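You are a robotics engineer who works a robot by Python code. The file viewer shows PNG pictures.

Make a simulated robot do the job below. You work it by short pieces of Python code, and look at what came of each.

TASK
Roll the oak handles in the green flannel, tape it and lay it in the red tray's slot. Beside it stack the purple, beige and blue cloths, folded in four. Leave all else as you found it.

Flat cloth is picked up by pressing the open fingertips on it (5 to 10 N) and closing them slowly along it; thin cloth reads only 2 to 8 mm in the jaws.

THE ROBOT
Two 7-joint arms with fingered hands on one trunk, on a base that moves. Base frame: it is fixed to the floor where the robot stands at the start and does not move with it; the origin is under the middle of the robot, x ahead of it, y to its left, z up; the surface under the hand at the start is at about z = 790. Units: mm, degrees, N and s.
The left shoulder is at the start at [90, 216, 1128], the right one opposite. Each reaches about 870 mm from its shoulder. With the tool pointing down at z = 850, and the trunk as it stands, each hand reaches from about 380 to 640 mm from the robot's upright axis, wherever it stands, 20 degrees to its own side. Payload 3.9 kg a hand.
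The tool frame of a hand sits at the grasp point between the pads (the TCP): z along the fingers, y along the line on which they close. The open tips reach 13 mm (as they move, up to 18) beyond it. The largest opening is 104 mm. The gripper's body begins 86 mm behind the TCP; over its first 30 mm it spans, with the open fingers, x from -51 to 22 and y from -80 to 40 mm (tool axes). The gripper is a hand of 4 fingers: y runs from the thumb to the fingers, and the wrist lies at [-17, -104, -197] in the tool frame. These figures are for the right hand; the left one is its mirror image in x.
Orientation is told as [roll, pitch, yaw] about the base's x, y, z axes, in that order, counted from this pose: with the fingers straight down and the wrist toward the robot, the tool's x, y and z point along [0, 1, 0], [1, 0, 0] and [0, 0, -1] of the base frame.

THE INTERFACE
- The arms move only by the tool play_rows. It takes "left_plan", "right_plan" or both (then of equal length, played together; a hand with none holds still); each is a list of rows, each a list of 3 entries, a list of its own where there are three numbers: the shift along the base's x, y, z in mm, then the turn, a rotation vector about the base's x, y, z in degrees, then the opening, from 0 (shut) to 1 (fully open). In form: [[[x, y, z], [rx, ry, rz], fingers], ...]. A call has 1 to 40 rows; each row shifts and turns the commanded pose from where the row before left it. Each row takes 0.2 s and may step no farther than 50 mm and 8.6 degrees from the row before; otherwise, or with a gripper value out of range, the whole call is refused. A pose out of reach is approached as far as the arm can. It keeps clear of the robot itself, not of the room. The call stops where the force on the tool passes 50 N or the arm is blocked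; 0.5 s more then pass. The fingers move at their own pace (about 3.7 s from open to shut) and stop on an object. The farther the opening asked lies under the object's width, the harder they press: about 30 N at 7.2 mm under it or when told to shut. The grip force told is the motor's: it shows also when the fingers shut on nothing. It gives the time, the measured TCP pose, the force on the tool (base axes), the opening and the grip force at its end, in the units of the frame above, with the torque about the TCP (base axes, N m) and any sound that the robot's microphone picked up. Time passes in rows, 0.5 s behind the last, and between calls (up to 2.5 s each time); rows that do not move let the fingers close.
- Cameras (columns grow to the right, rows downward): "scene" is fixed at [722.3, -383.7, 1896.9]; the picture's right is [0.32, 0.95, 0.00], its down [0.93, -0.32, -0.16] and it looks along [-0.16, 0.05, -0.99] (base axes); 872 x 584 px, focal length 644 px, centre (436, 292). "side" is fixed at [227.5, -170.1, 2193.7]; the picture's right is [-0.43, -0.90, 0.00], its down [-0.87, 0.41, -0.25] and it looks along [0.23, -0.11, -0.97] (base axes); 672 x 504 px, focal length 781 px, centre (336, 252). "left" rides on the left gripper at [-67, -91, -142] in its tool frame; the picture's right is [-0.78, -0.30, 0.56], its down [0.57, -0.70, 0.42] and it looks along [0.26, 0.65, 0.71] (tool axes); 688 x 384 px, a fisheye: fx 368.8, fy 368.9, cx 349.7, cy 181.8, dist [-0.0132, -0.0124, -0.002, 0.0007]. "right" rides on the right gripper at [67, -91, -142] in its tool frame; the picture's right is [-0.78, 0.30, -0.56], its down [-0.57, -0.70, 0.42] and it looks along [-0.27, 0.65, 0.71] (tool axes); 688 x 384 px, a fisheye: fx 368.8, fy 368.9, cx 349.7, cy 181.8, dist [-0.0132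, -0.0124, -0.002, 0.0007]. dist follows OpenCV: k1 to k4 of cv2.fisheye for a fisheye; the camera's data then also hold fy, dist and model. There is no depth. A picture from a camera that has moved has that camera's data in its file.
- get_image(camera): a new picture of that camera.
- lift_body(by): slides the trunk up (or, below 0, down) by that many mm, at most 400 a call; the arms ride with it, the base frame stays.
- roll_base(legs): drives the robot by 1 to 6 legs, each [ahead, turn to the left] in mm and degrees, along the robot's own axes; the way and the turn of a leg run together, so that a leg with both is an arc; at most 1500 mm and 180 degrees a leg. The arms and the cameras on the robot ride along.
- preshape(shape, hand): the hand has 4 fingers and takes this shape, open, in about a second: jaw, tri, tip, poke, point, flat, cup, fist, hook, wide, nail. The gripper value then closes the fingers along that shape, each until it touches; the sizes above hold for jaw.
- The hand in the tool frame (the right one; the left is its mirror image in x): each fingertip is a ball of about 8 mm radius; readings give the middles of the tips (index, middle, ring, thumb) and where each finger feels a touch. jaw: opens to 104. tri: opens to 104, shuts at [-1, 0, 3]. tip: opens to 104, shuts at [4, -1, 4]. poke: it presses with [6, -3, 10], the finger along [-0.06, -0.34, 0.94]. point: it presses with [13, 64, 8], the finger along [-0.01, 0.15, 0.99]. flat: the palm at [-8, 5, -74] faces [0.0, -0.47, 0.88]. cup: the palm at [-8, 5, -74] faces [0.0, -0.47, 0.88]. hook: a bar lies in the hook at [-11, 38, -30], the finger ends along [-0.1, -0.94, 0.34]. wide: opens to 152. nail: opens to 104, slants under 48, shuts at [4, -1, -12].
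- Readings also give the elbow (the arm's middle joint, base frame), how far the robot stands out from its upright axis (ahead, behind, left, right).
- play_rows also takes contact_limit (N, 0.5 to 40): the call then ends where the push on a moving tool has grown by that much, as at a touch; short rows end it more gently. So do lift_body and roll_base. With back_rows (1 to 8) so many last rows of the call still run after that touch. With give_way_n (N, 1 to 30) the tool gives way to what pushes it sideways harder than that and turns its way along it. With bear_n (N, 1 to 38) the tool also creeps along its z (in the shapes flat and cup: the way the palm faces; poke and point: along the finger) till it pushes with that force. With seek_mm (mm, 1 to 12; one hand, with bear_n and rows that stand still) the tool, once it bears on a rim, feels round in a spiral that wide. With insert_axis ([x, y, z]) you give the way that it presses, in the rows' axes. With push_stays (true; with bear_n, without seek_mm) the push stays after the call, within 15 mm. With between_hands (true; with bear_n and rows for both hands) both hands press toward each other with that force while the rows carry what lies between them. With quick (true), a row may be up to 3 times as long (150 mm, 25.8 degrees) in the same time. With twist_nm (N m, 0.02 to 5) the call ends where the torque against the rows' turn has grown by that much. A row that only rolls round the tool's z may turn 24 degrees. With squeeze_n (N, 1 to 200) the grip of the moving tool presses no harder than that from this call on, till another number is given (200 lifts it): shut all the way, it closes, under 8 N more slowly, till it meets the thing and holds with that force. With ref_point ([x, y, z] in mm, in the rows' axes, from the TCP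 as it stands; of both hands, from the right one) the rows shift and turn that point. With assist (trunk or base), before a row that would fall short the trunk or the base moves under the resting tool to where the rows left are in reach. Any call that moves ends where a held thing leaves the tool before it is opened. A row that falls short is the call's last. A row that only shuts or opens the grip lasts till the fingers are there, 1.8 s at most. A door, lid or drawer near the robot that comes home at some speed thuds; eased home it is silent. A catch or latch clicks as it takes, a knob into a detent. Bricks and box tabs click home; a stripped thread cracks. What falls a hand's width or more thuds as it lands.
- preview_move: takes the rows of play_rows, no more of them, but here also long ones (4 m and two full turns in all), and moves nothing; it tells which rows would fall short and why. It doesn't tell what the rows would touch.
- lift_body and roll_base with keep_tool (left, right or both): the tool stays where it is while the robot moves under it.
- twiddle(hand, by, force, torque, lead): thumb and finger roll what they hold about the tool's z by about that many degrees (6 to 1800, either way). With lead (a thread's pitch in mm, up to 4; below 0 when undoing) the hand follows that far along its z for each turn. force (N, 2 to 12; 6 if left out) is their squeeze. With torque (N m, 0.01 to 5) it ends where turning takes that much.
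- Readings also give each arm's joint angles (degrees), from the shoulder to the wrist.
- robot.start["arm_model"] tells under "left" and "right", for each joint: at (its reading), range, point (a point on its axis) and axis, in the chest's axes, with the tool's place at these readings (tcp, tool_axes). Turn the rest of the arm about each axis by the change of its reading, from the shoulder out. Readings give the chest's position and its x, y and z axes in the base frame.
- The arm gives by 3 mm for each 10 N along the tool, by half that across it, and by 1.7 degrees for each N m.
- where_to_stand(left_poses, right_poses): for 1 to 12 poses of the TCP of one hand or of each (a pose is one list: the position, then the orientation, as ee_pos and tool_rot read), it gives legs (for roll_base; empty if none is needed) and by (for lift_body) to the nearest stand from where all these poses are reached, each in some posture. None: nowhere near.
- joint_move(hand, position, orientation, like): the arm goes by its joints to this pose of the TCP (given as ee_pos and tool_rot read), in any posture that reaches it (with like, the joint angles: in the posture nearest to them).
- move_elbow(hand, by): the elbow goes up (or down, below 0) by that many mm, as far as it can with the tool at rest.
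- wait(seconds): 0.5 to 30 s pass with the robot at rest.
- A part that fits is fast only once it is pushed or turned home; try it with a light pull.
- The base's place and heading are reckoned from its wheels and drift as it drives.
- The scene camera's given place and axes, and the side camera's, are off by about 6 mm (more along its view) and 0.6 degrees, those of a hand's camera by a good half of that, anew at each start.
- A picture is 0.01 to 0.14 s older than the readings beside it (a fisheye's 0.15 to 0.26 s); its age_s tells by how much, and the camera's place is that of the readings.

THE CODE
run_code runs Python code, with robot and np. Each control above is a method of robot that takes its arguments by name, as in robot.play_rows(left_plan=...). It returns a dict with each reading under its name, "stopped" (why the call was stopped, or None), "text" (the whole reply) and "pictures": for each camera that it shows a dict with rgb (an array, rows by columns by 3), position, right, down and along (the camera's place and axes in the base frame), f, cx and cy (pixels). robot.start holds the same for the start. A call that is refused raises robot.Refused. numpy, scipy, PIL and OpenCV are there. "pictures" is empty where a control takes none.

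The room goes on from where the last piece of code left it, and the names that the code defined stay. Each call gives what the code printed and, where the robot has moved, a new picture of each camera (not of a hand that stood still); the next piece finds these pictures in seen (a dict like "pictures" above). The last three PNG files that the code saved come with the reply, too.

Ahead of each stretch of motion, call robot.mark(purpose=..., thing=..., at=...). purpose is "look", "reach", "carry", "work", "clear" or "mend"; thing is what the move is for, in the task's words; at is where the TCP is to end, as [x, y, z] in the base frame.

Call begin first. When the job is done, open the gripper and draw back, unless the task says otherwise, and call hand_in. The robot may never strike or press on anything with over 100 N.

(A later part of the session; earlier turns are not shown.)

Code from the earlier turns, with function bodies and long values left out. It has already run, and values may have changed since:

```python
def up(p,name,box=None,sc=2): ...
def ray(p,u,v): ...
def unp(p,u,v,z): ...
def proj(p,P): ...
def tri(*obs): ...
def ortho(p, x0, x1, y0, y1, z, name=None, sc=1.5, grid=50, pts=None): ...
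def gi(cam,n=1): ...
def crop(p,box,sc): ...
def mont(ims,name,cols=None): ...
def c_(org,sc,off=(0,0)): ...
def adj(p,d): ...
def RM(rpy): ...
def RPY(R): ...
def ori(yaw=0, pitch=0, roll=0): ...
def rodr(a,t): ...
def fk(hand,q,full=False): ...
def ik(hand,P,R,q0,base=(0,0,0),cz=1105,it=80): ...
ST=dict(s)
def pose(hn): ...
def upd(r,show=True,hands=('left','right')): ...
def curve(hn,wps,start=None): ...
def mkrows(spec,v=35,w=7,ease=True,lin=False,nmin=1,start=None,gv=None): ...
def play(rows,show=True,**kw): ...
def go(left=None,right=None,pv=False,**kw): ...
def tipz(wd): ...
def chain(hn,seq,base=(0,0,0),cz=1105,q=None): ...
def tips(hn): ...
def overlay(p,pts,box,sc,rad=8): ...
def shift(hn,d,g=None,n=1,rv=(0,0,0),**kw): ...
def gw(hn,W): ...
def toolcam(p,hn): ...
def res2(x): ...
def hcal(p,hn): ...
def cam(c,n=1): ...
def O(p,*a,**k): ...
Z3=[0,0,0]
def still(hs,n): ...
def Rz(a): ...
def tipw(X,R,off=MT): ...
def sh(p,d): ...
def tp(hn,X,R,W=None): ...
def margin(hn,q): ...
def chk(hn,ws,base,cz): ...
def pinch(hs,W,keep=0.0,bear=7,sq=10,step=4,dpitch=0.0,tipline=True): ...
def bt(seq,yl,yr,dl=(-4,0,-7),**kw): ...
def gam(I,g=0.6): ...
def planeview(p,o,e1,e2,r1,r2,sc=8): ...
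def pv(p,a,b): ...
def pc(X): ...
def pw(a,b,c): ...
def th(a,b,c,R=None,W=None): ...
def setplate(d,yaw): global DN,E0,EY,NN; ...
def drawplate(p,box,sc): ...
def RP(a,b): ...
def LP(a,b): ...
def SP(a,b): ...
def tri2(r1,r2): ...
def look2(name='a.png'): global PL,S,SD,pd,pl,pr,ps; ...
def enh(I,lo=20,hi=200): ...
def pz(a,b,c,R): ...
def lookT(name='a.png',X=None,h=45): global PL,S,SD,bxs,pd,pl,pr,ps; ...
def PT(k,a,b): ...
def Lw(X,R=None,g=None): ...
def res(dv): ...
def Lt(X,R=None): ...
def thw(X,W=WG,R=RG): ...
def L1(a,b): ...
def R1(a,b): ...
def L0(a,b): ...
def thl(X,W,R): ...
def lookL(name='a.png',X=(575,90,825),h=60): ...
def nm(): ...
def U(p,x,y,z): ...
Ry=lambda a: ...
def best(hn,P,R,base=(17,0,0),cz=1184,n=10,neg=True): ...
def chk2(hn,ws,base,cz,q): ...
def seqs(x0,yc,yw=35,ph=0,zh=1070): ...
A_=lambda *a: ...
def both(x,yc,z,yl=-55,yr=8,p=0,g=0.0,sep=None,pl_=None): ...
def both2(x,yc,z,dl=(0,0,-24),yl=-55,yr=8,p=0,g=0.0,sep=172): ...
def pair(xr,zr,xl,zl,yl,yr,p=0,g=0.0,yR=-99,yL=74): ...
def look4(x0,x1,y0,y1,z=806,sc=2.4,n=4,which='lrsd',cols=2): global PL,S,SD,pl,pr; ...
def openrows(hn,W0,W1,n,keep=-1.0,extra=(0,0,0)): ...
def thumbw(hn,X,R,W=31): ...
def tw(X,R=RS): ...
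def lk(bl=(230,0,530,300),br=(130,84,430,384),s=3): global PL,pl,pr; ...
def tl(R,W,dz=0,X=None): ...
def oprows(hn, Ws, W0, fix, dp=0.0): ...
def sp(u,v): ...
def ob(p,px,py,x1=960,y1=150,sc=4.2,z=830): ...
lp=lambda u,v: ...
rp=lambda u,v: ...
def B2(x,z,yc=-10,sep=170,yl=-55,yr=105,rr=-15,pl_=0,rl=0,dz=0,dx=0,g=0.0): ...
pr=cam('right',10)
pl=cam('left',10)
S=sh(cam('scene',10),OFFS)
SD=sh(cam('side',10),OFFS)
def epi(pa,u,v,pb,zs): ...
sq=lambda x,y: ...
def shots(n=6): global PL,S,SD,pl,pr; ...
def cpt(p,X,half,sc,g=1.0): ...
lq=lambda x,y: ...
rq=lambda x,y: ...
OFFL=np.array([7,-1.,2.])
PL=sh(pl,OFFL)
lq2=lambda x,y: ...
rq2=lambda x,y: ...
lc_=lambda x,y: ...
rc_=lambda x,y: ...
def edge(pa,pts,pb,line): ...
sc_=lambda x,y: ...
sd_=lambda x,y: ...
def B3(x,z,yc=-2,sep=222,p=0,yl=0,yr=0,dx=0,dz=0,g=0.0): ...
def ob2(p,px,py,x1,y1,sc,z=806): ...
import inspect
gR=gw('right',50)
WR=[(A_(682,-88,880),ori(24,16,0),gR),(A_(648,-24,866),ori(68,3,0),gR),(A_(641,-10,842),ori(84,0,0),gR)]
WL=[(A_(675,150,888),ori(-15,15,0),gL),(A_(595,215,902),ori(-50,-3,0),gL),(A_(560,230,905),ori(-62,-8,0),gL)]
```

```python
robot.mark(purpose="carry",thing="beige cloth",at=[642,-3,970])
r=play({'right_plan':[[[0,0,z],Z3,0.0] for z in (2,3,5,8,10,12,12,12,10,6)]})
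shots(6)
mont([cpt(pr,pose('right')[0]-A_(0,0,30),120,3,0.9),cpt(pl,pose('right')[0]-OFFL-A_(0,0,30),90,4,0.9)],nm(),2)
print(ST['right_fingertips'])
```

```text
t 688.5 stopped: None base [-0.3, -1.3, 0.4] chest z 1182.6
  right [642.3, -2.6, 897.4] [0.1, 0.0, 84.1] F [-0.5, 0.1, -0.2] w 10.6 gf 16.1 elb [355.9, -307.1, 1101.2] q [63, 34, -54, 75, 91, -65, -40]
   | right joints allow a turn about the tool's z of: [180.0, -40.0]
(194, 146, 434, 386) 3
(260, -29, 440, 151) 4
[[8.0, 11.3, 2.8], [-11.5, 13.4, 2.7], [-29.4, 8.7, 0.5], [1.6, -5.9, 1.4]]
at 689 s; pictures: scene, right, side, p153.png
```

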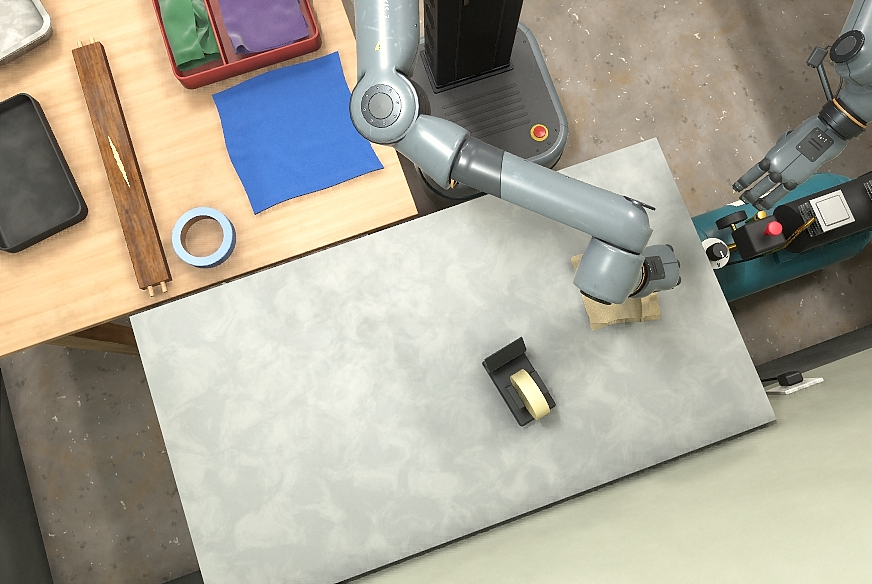

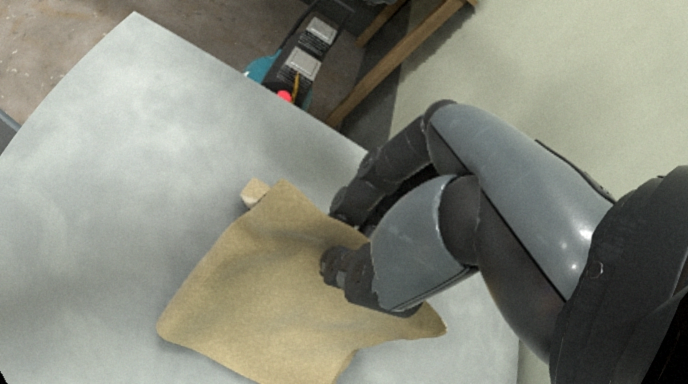

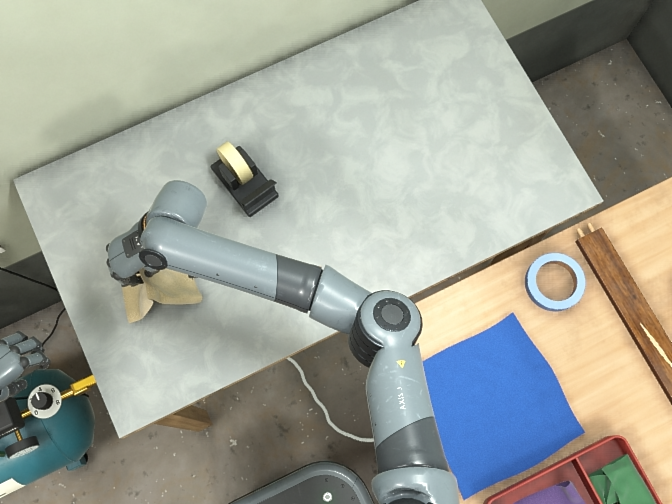

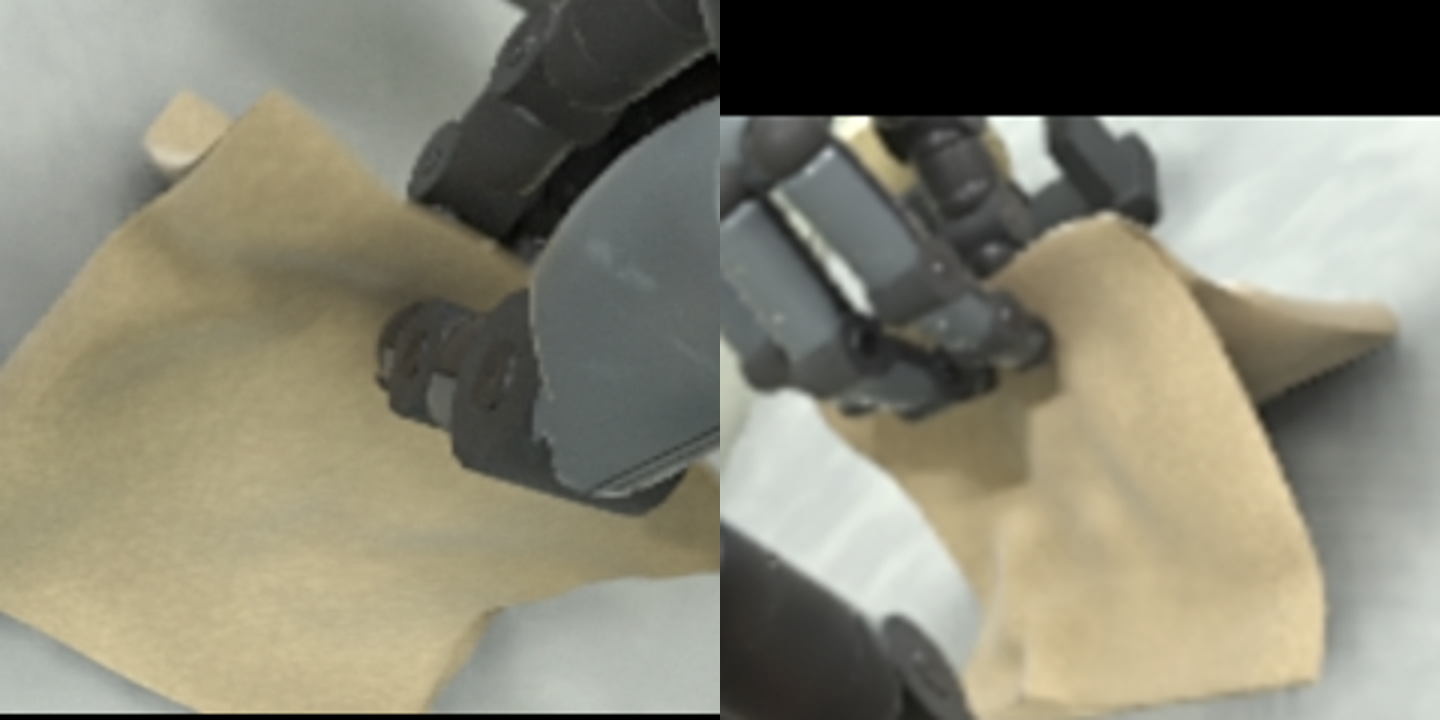

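```python
r=go(right=[(A_(632,-3,945),ori(84,0,0),0.0),(A_(610,-5,975),ori(84,0,0),0.0)],v=14)
shots(6)
P=pose('right')[0]
mont([cpt(pr,P-A_(0,0,50),130,3,0.9),cpt(pl,P-OFFL-A_(0,0,70),110,3.5,0.9),cpt(SD,P-A_(0,0,70),65,6,0.9),cpt(S,P-A_(0,0,70),65,6,0.9)],nm(),2)
```

```text
t 690.7 stopped: None base [-0.3, -1.3, 0.4] chest z 1182.8
  right [609.9, -5.7, 975.2] [0.0, 0.1, 84.1] F [-0.2, -0.1, 0.0] w 10.6 gf 15.3 elb [350.9, -340.1, 1128.9] q [65, 42, -51, 90, 93, -69, -30]
   | right joints allow a turn about the tool's z of: [210.0, -70.0]
(168, 144, 428, 404) 3
(243, -90, 463, 130) 3.5
(87, 225, 217, 355) 6
(562, 185, 692, 315) 6
at 691 s; pictures: scene, right, side, p154.png
```

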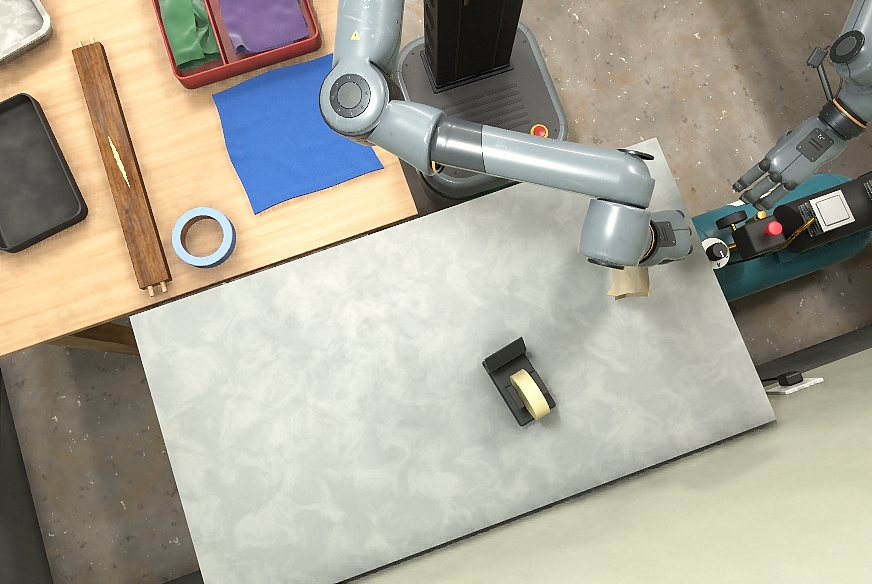

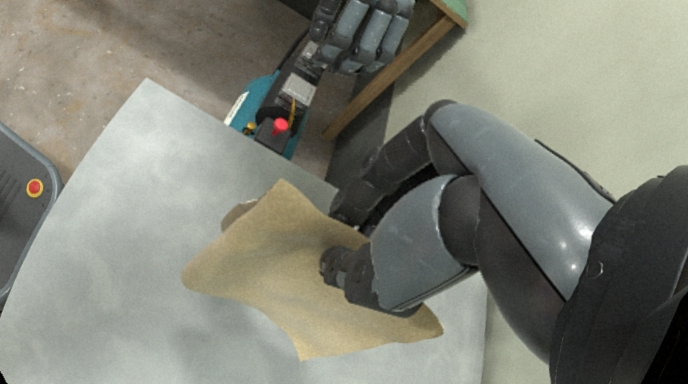

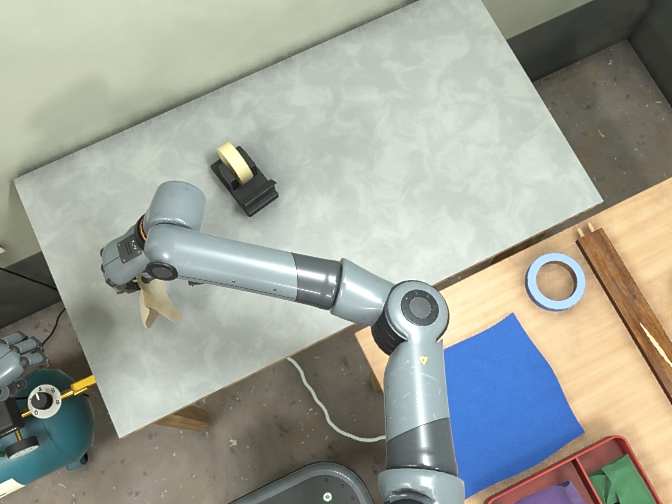

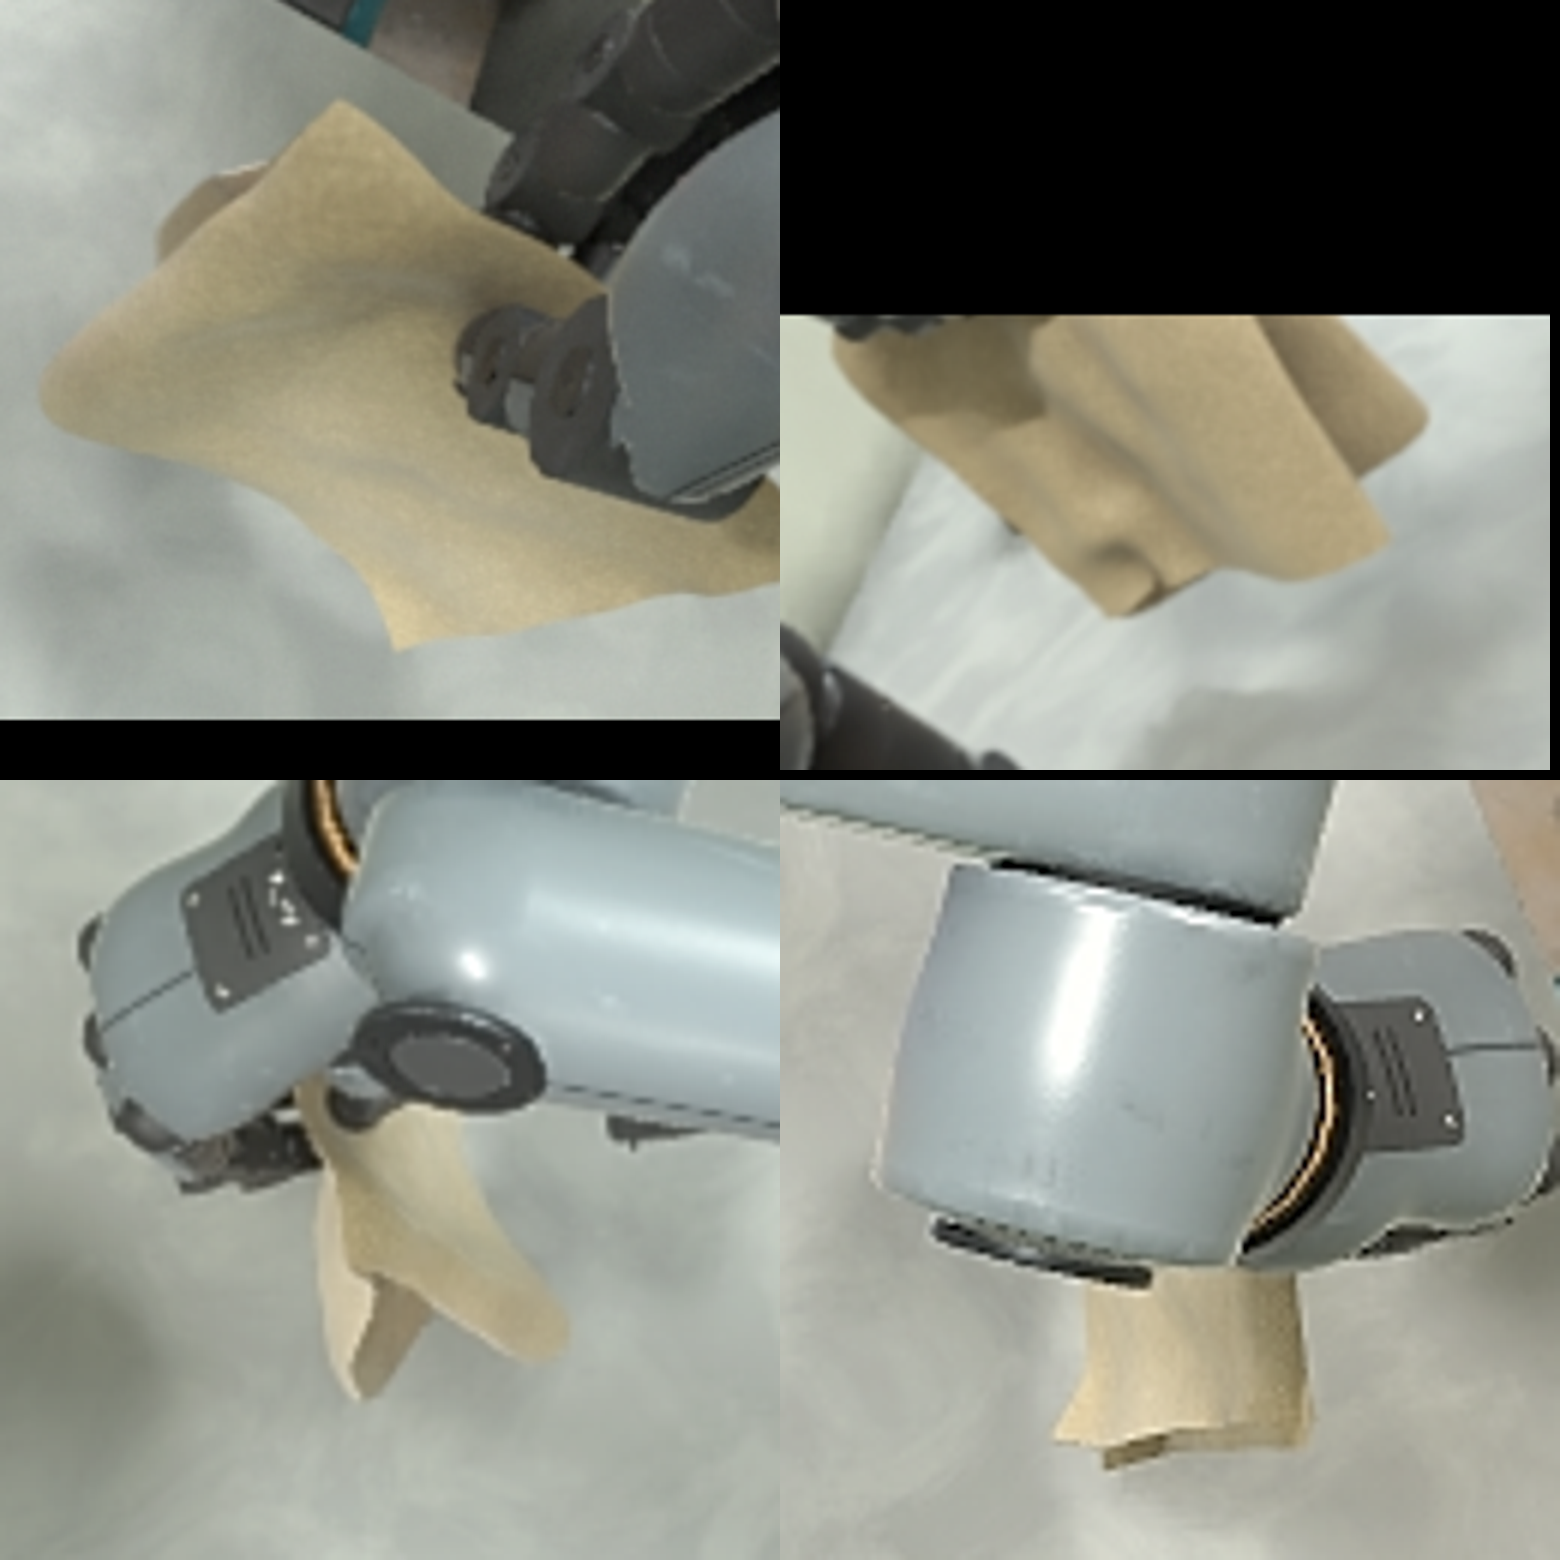

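```python
print('flare',tri((pr,183,277),(PL,428,28.6),(SD,181,317.5)))
print('fingerside fold corner',tri((PL,243+(1390-780)/3.5,-90+540/3.5),(SD,87+365/6,225+(1398-780)/6)))
print('top fold-side',tri((pr,168+340/3,144+100/3),(SD,87+375/6,225+(1272-780)/6)))
print('thumb open corner',tri((pr,168+398/3,144+650/3),(S,562+(1055-780)/6,185+(1440-780)/6)))
print('top open side',tri((pr,443,330),(S,562+(1305-780)/6,185+(1435-780)/6)))
WC=[(A_(540,45,978),ori(87,0,0),0.0),(A_(465,115,975),ori(90,0,0),0.0)]
go(right=WC,v=20,pv=True)
```

```text
flare (array([556.1, -22.8, 854.9]), [4.8, 2.1, 4.2])
fingerside fold corner (array([566.8,  32.8, 854.8]), [0.9, 0.9])
top fold-side (array([ 559.8,   -4.2, 1001.6]), [1.2, 1.2])
thumb open corner (array([664.2, -41.6, 844.8]), [0.5, 0.5])
top open side (array([689.7, -21.8, 970.4]), [1.0, 1.0])
11 rows: every row is in reach
right fingertips at the last pose, as now bent (base frame): [[457.0, 126.0, 972.0], [476.0, 128.0, 972.0], [495.0, 124.0, 974.0], [464.0, 109.0, 974.0]]
at 691 s; pictures: scene, side
```

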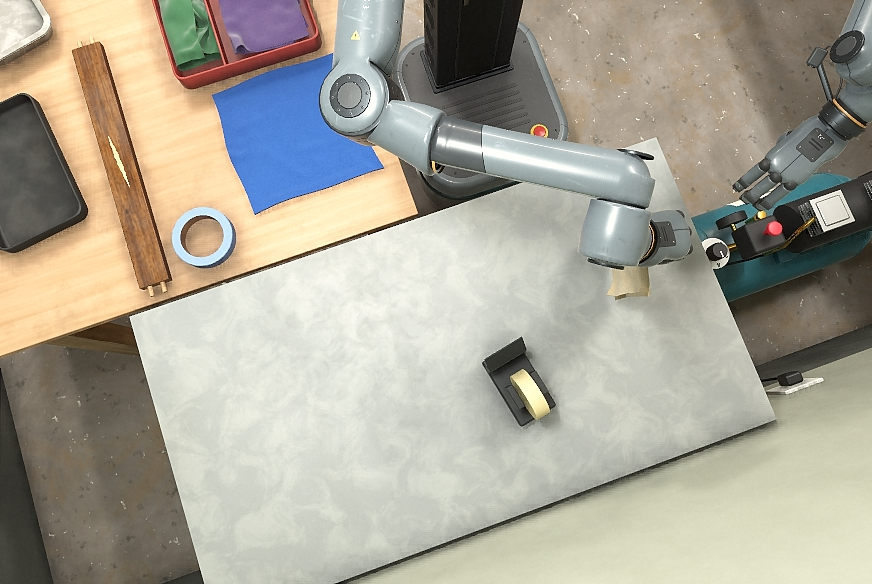

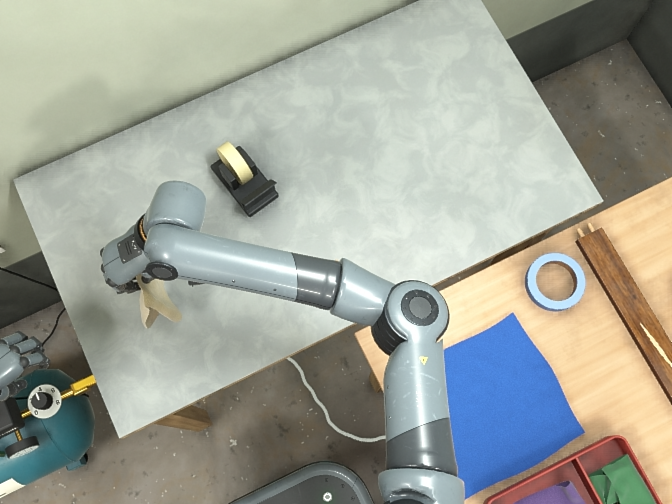

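```python
robot.mark(purpose="carry",thing="beige cloth",at=[115,-466,975])
r=go(right=WC,v=20)
r=robot.roll_base(legs=[[0,-90.4]]);upd(r)
print(r['text'][:200])
shots(6)
mont([O(S,-60,360,-640,-300,785,sc=2.2,grid=25),O(SD,-180,240,-640,-300,790,sc=2.2,grid=25)],nm(),2)
```

```text
t 693.8 stopped: None base [-0.3, -1.3, 0.4] chest z 1183.4
  right [465.1, 114.9, 974.7] [-0.4, -0.3, 89.8] F [-0.1, -0.1, -0.2] w 10.6 gf 15.8 elb [357.0, -316.0, 1112.2] q [64, 36, -58, 113, 80, -65, -6]
   | right joints allow a turn about the tool's z of: [160.0, -170.0]
t 697.9 stopped: None base [2.6, -2.2, -90.1] chest z 1183.4
  left [228.6, -558.7, 905.7] [0.1, -8.1, -152.7] F [-0.1, -0.1, -0.3] w 30.8 gf 0.0 elb [491.0, -202.9, 1178.8] q [46, 82, -56, 110, 112, -40, -39]
  right [114.0, -462.0, 974.7] [0.0, 0.0, -0.9] F [-0.3, 0.5, -0.1] w 9.0 gf 16.5 elb [-314.0, -349.1, 1113.0] q [64, 36, -58, 113, 80, -65, -6]
time: 697.9
left_ee_pos: [228.6, -558.7, 905.7]
left_tool_rot: [0.1, -8.1, -152.7]
left_force: [-0.1, -0.1, -0.3]
left_moment: [-0.03, 0.05, -0.04]
left_grip_width: 30.8
left_gripper_force: 0.0
left_s
at 699 s; pictures: scene, right, left, side, p155.png
```

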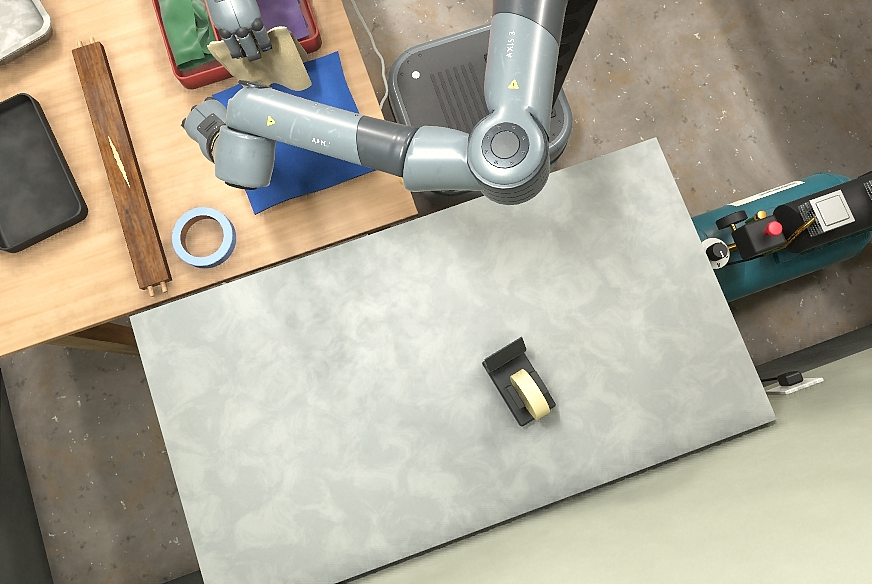

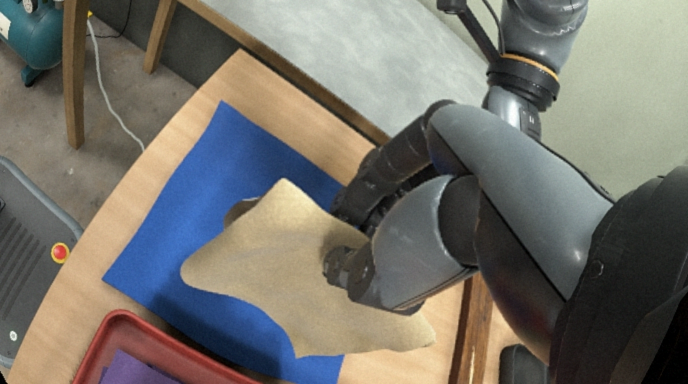

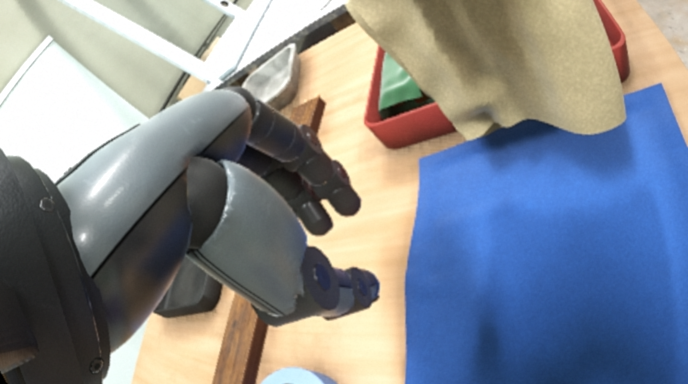

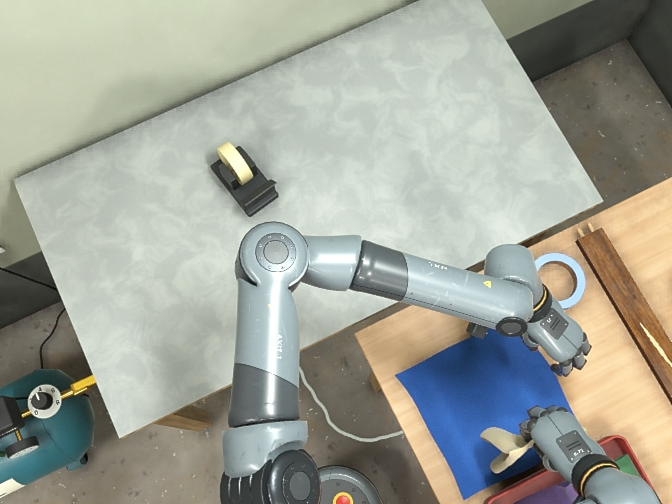

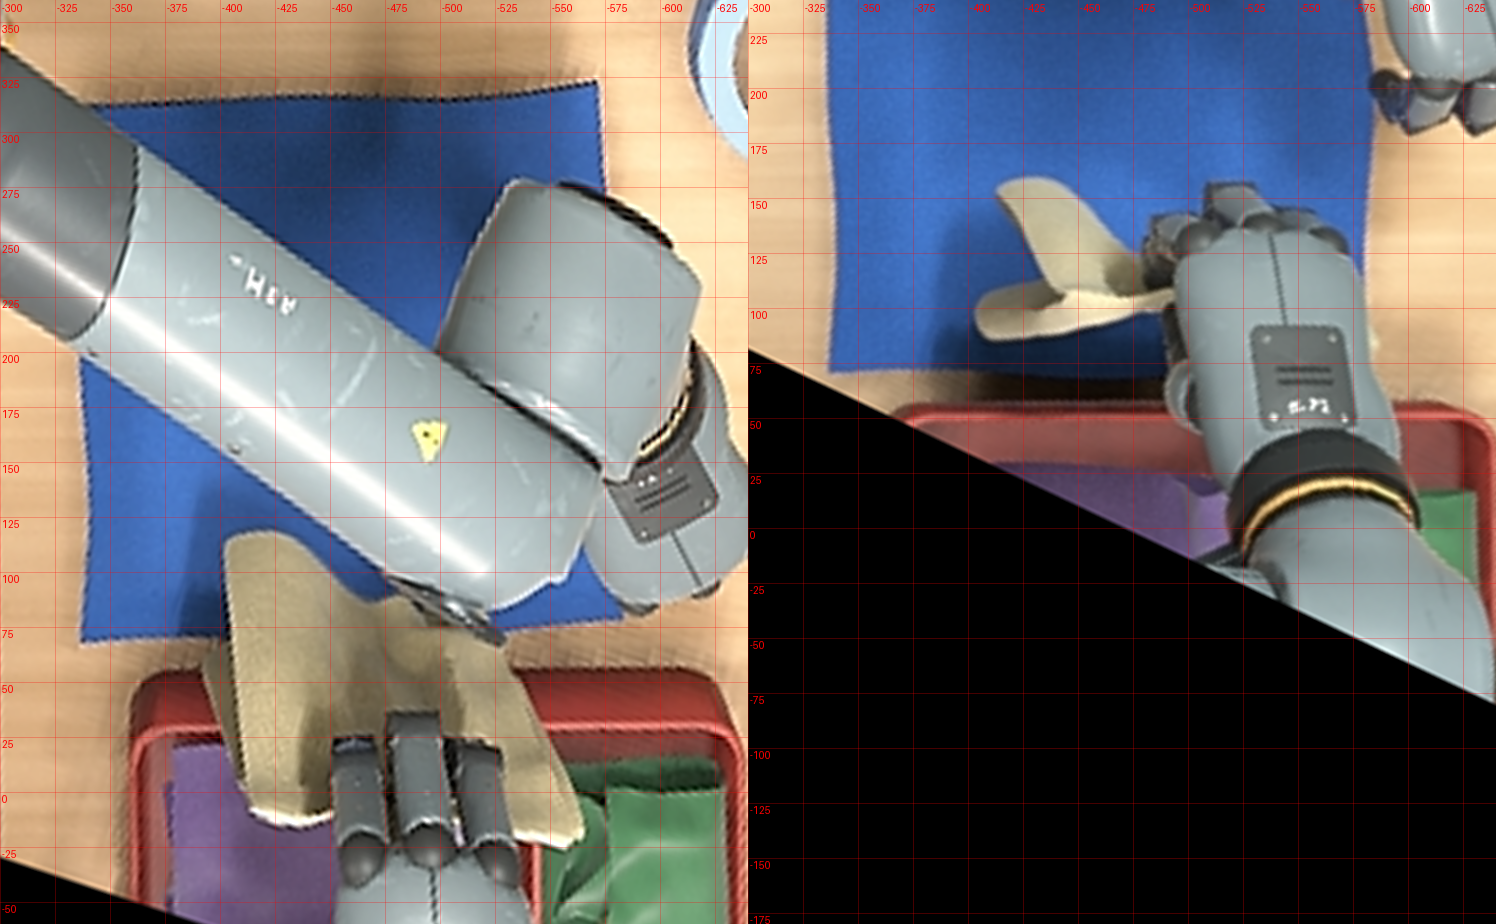

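```python
mont([O(pr,-60,360,-640,-300,783,sc=2.6,grid=25),O(PL,-60,360,-640,-300,783,sc=2.6,grid=25),O(pr,-140,80,-600,-330,820,sc=3.2,grid=25),O(PL,-140,80,-660,-330,820,sc=2.7,grid=25)],nm(),2)
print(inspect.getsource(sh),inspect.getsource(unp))
```

```text
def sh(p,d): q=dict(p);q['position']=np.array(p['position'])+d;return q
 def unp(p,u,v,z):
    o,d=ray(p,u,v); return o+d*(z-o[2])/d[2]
at 699 s; pictures: p156.png
```

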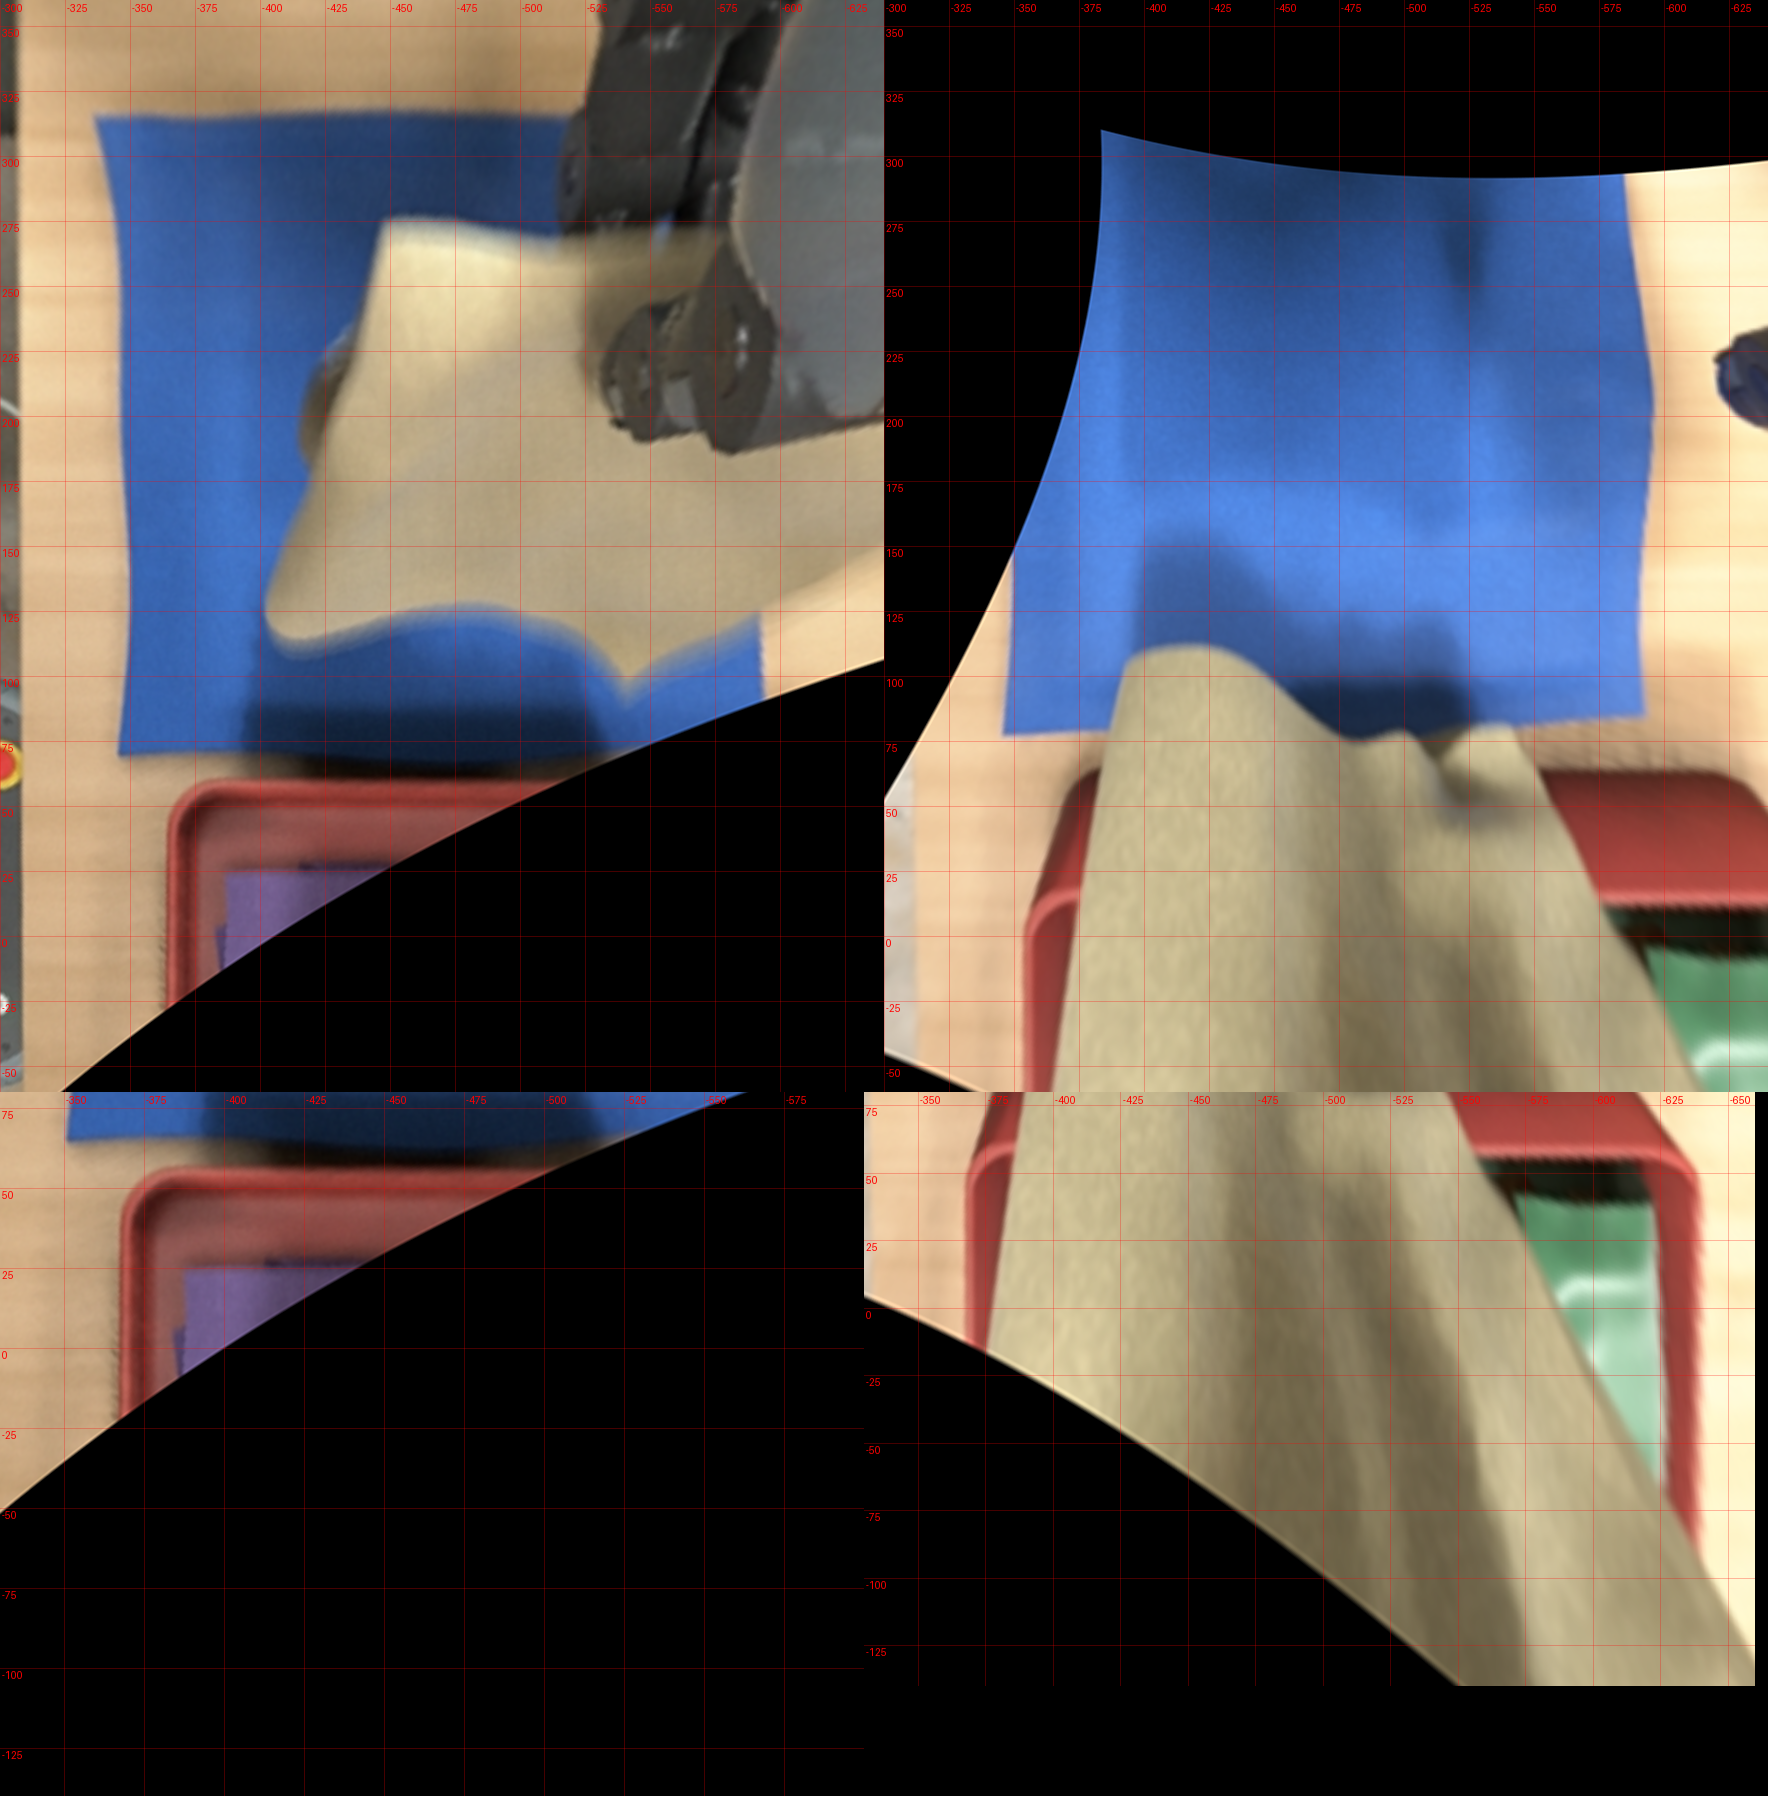

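```python
OFFS=A_(3,-5.5,4);OFFL=A_(-1,-2,2)
robot.mark(purpose="carry",thing="beige cloth",at=[-99,-449,818])
W1=[(A_(105,-457,940),ori(0,0,0),0.0),(A_(75,-455,927),ori(0,-3,0),0.0),(A_(25,-454,923),ori(0,-10,0),0.0),(A_(-15,-453,908),ori(-1,-17,0),0.0)]
r=go(right=W1,v=13)
shots(6)
mont([cpt(pr,A_(20,-460,840),150,2.6,0.9),cpt(PL,A_(20,-460,840),110,3.5,0.9),cpt(S,A_(30,-460,840),65,6,0.9),cpt(SD,A_(30,-460,840),65,6,0.9)],nm(),2)
```

```text
t 702.0 stopped: None base [2.6, -2.2, -90.1] chest z 1183.4
  right [-15.0, -453.8, 908.0] [0.1, -16.7, -0.8] F [0.0, 0.4, -0.5] w 9.0 gf 16.0 elb [-436.9, -236.0, 1076.1] q [37, 59, -46, 123, 96, -49, -37]
   | right joints allow a turn about the tool's z of: [130.0, -170.0]
(146, 121, 446, 421) 2.6
(411, -78, 631, 142) 3.5
(200, -31, 330, 99) 6
(476, 429, 606, 559) 6
at 702 s; pictures: scene, right, side, p157.png
```

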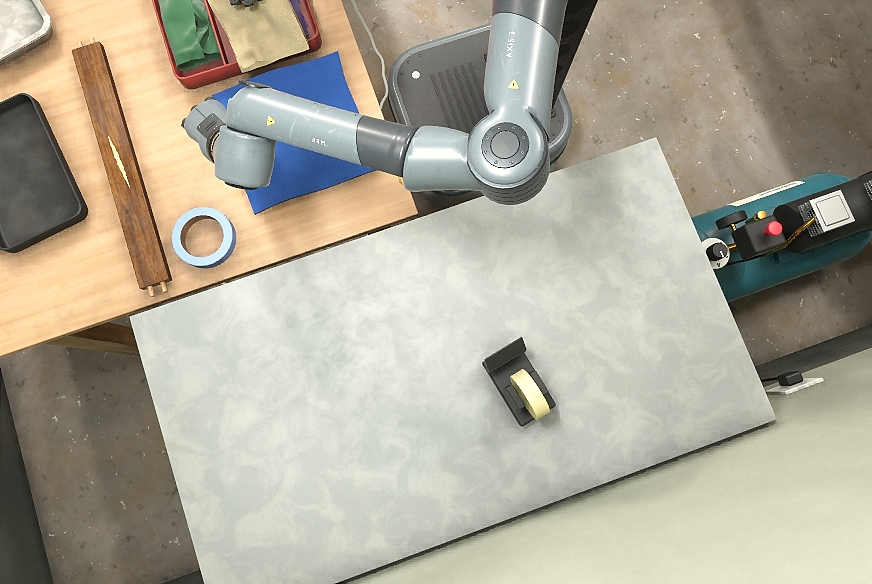

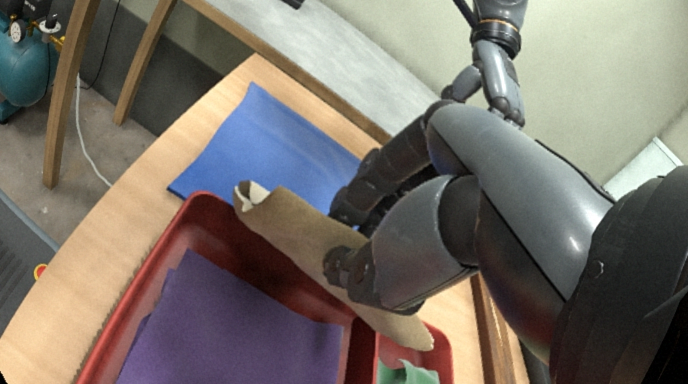

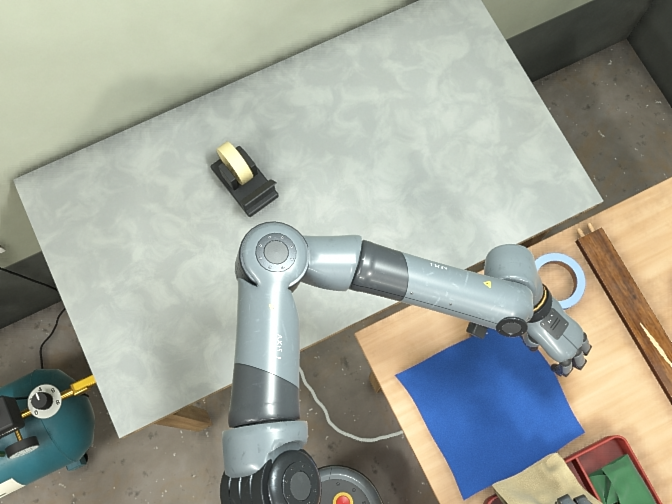

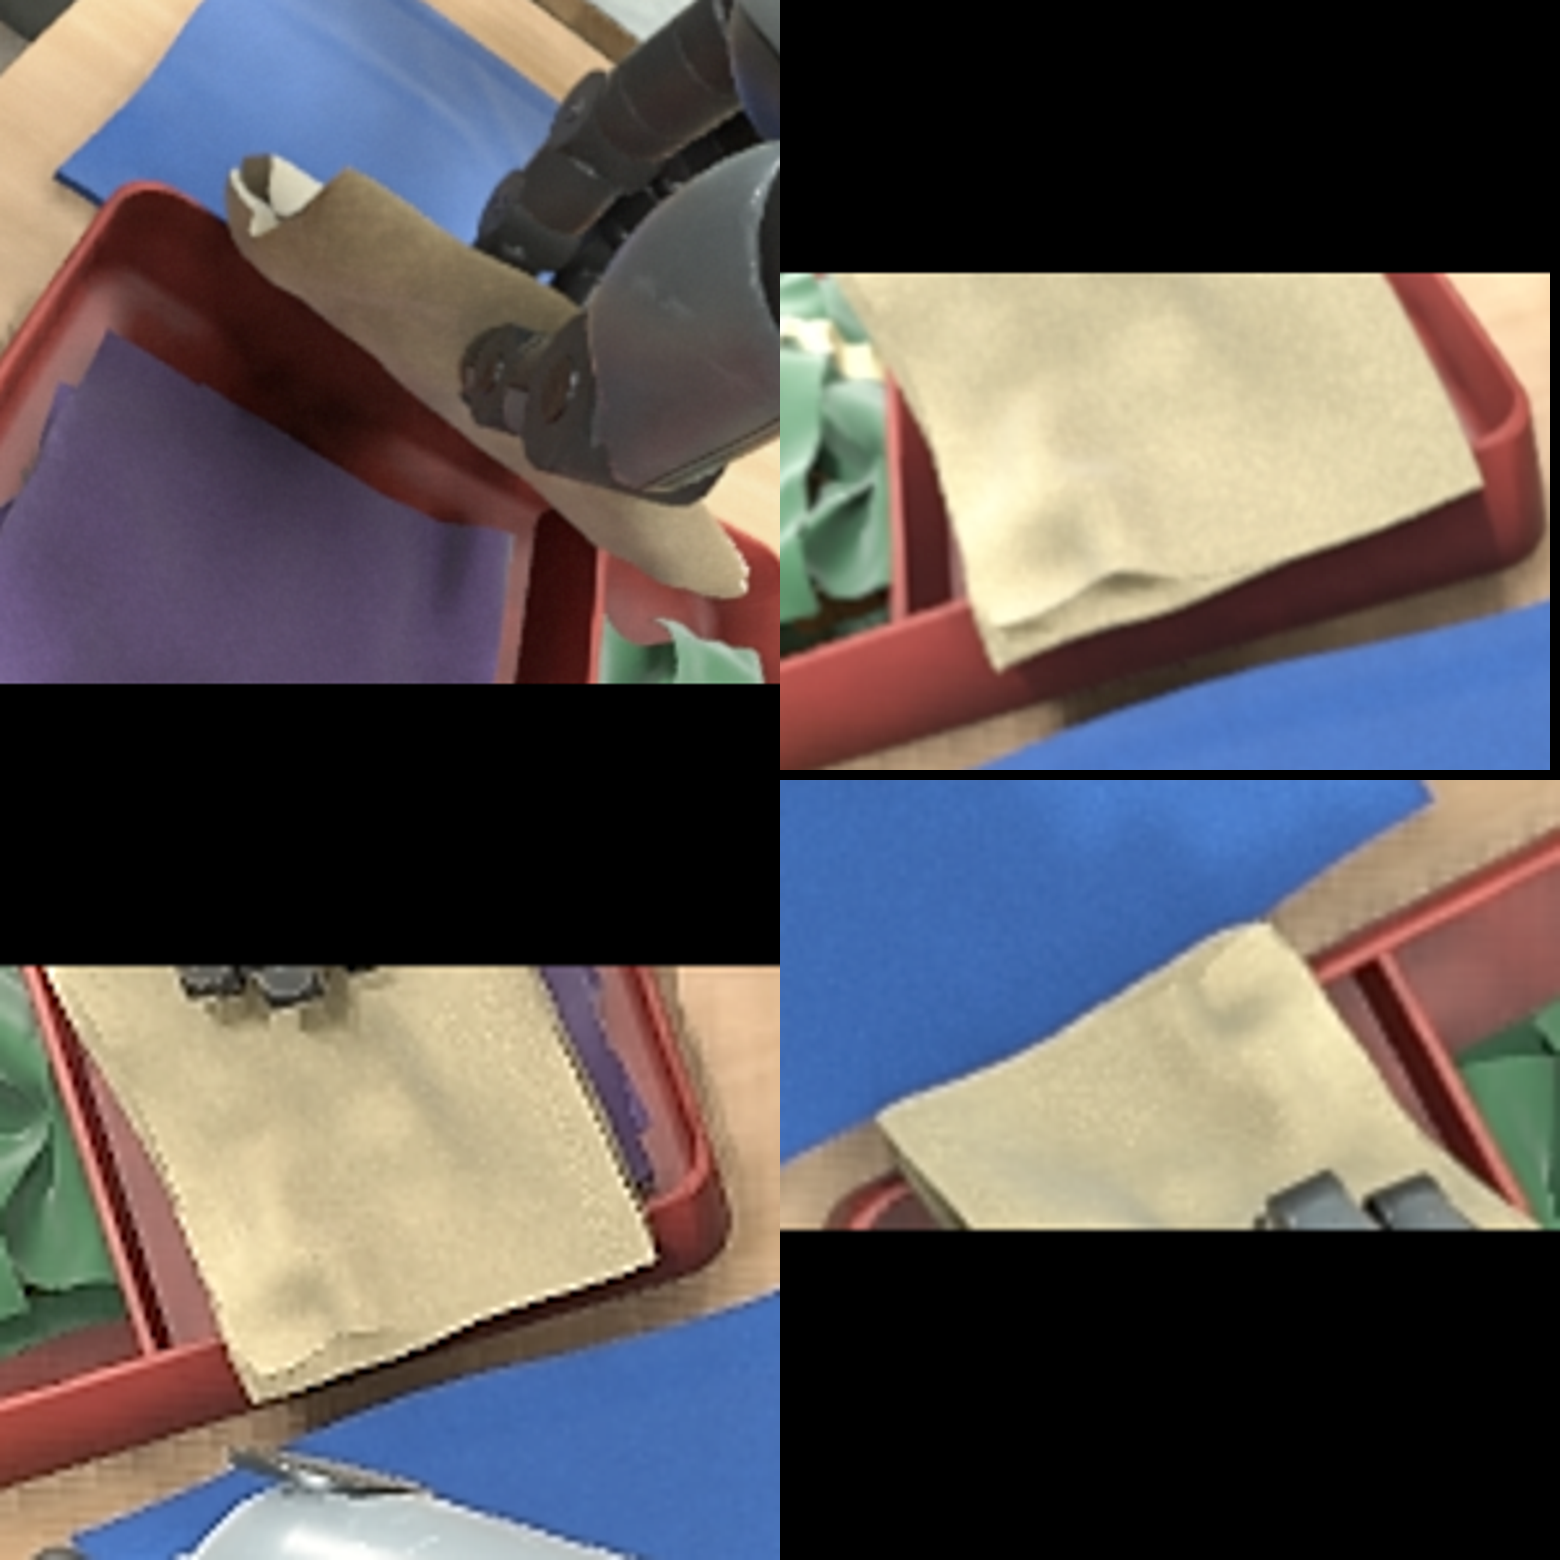

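```python
print('end open',tri((PL,411+(1000-780)/3.5,-78+670/3.5),(S,200+255/6,-31+(1402-780)/6),(SD,476+(1268-780)/6,429+(925-780)/6)))
print('end fold',tri((PL,411+(1483-780)/3.5,-78+488/3.5),(S,200+657/6,-31+(1260-780)/6),(SD,476+(878-780)/6,429+(1112-780)/6)))
mont([O(pr,-100,80,-580,-340,794,sc=3.6,grid=25),O(S,-60,100,-580,-340,820,sc=3.6,grid=25)],nm(),2)
```

```text
end open (array([  74.5, -521.8,  816.7]), [0.3, 0.6, 0.4])
end fold (array([  78. , -394.8,  830.7]), [1.2, 1.9, 0.9])
at 702 s; pictures: p158.png
```

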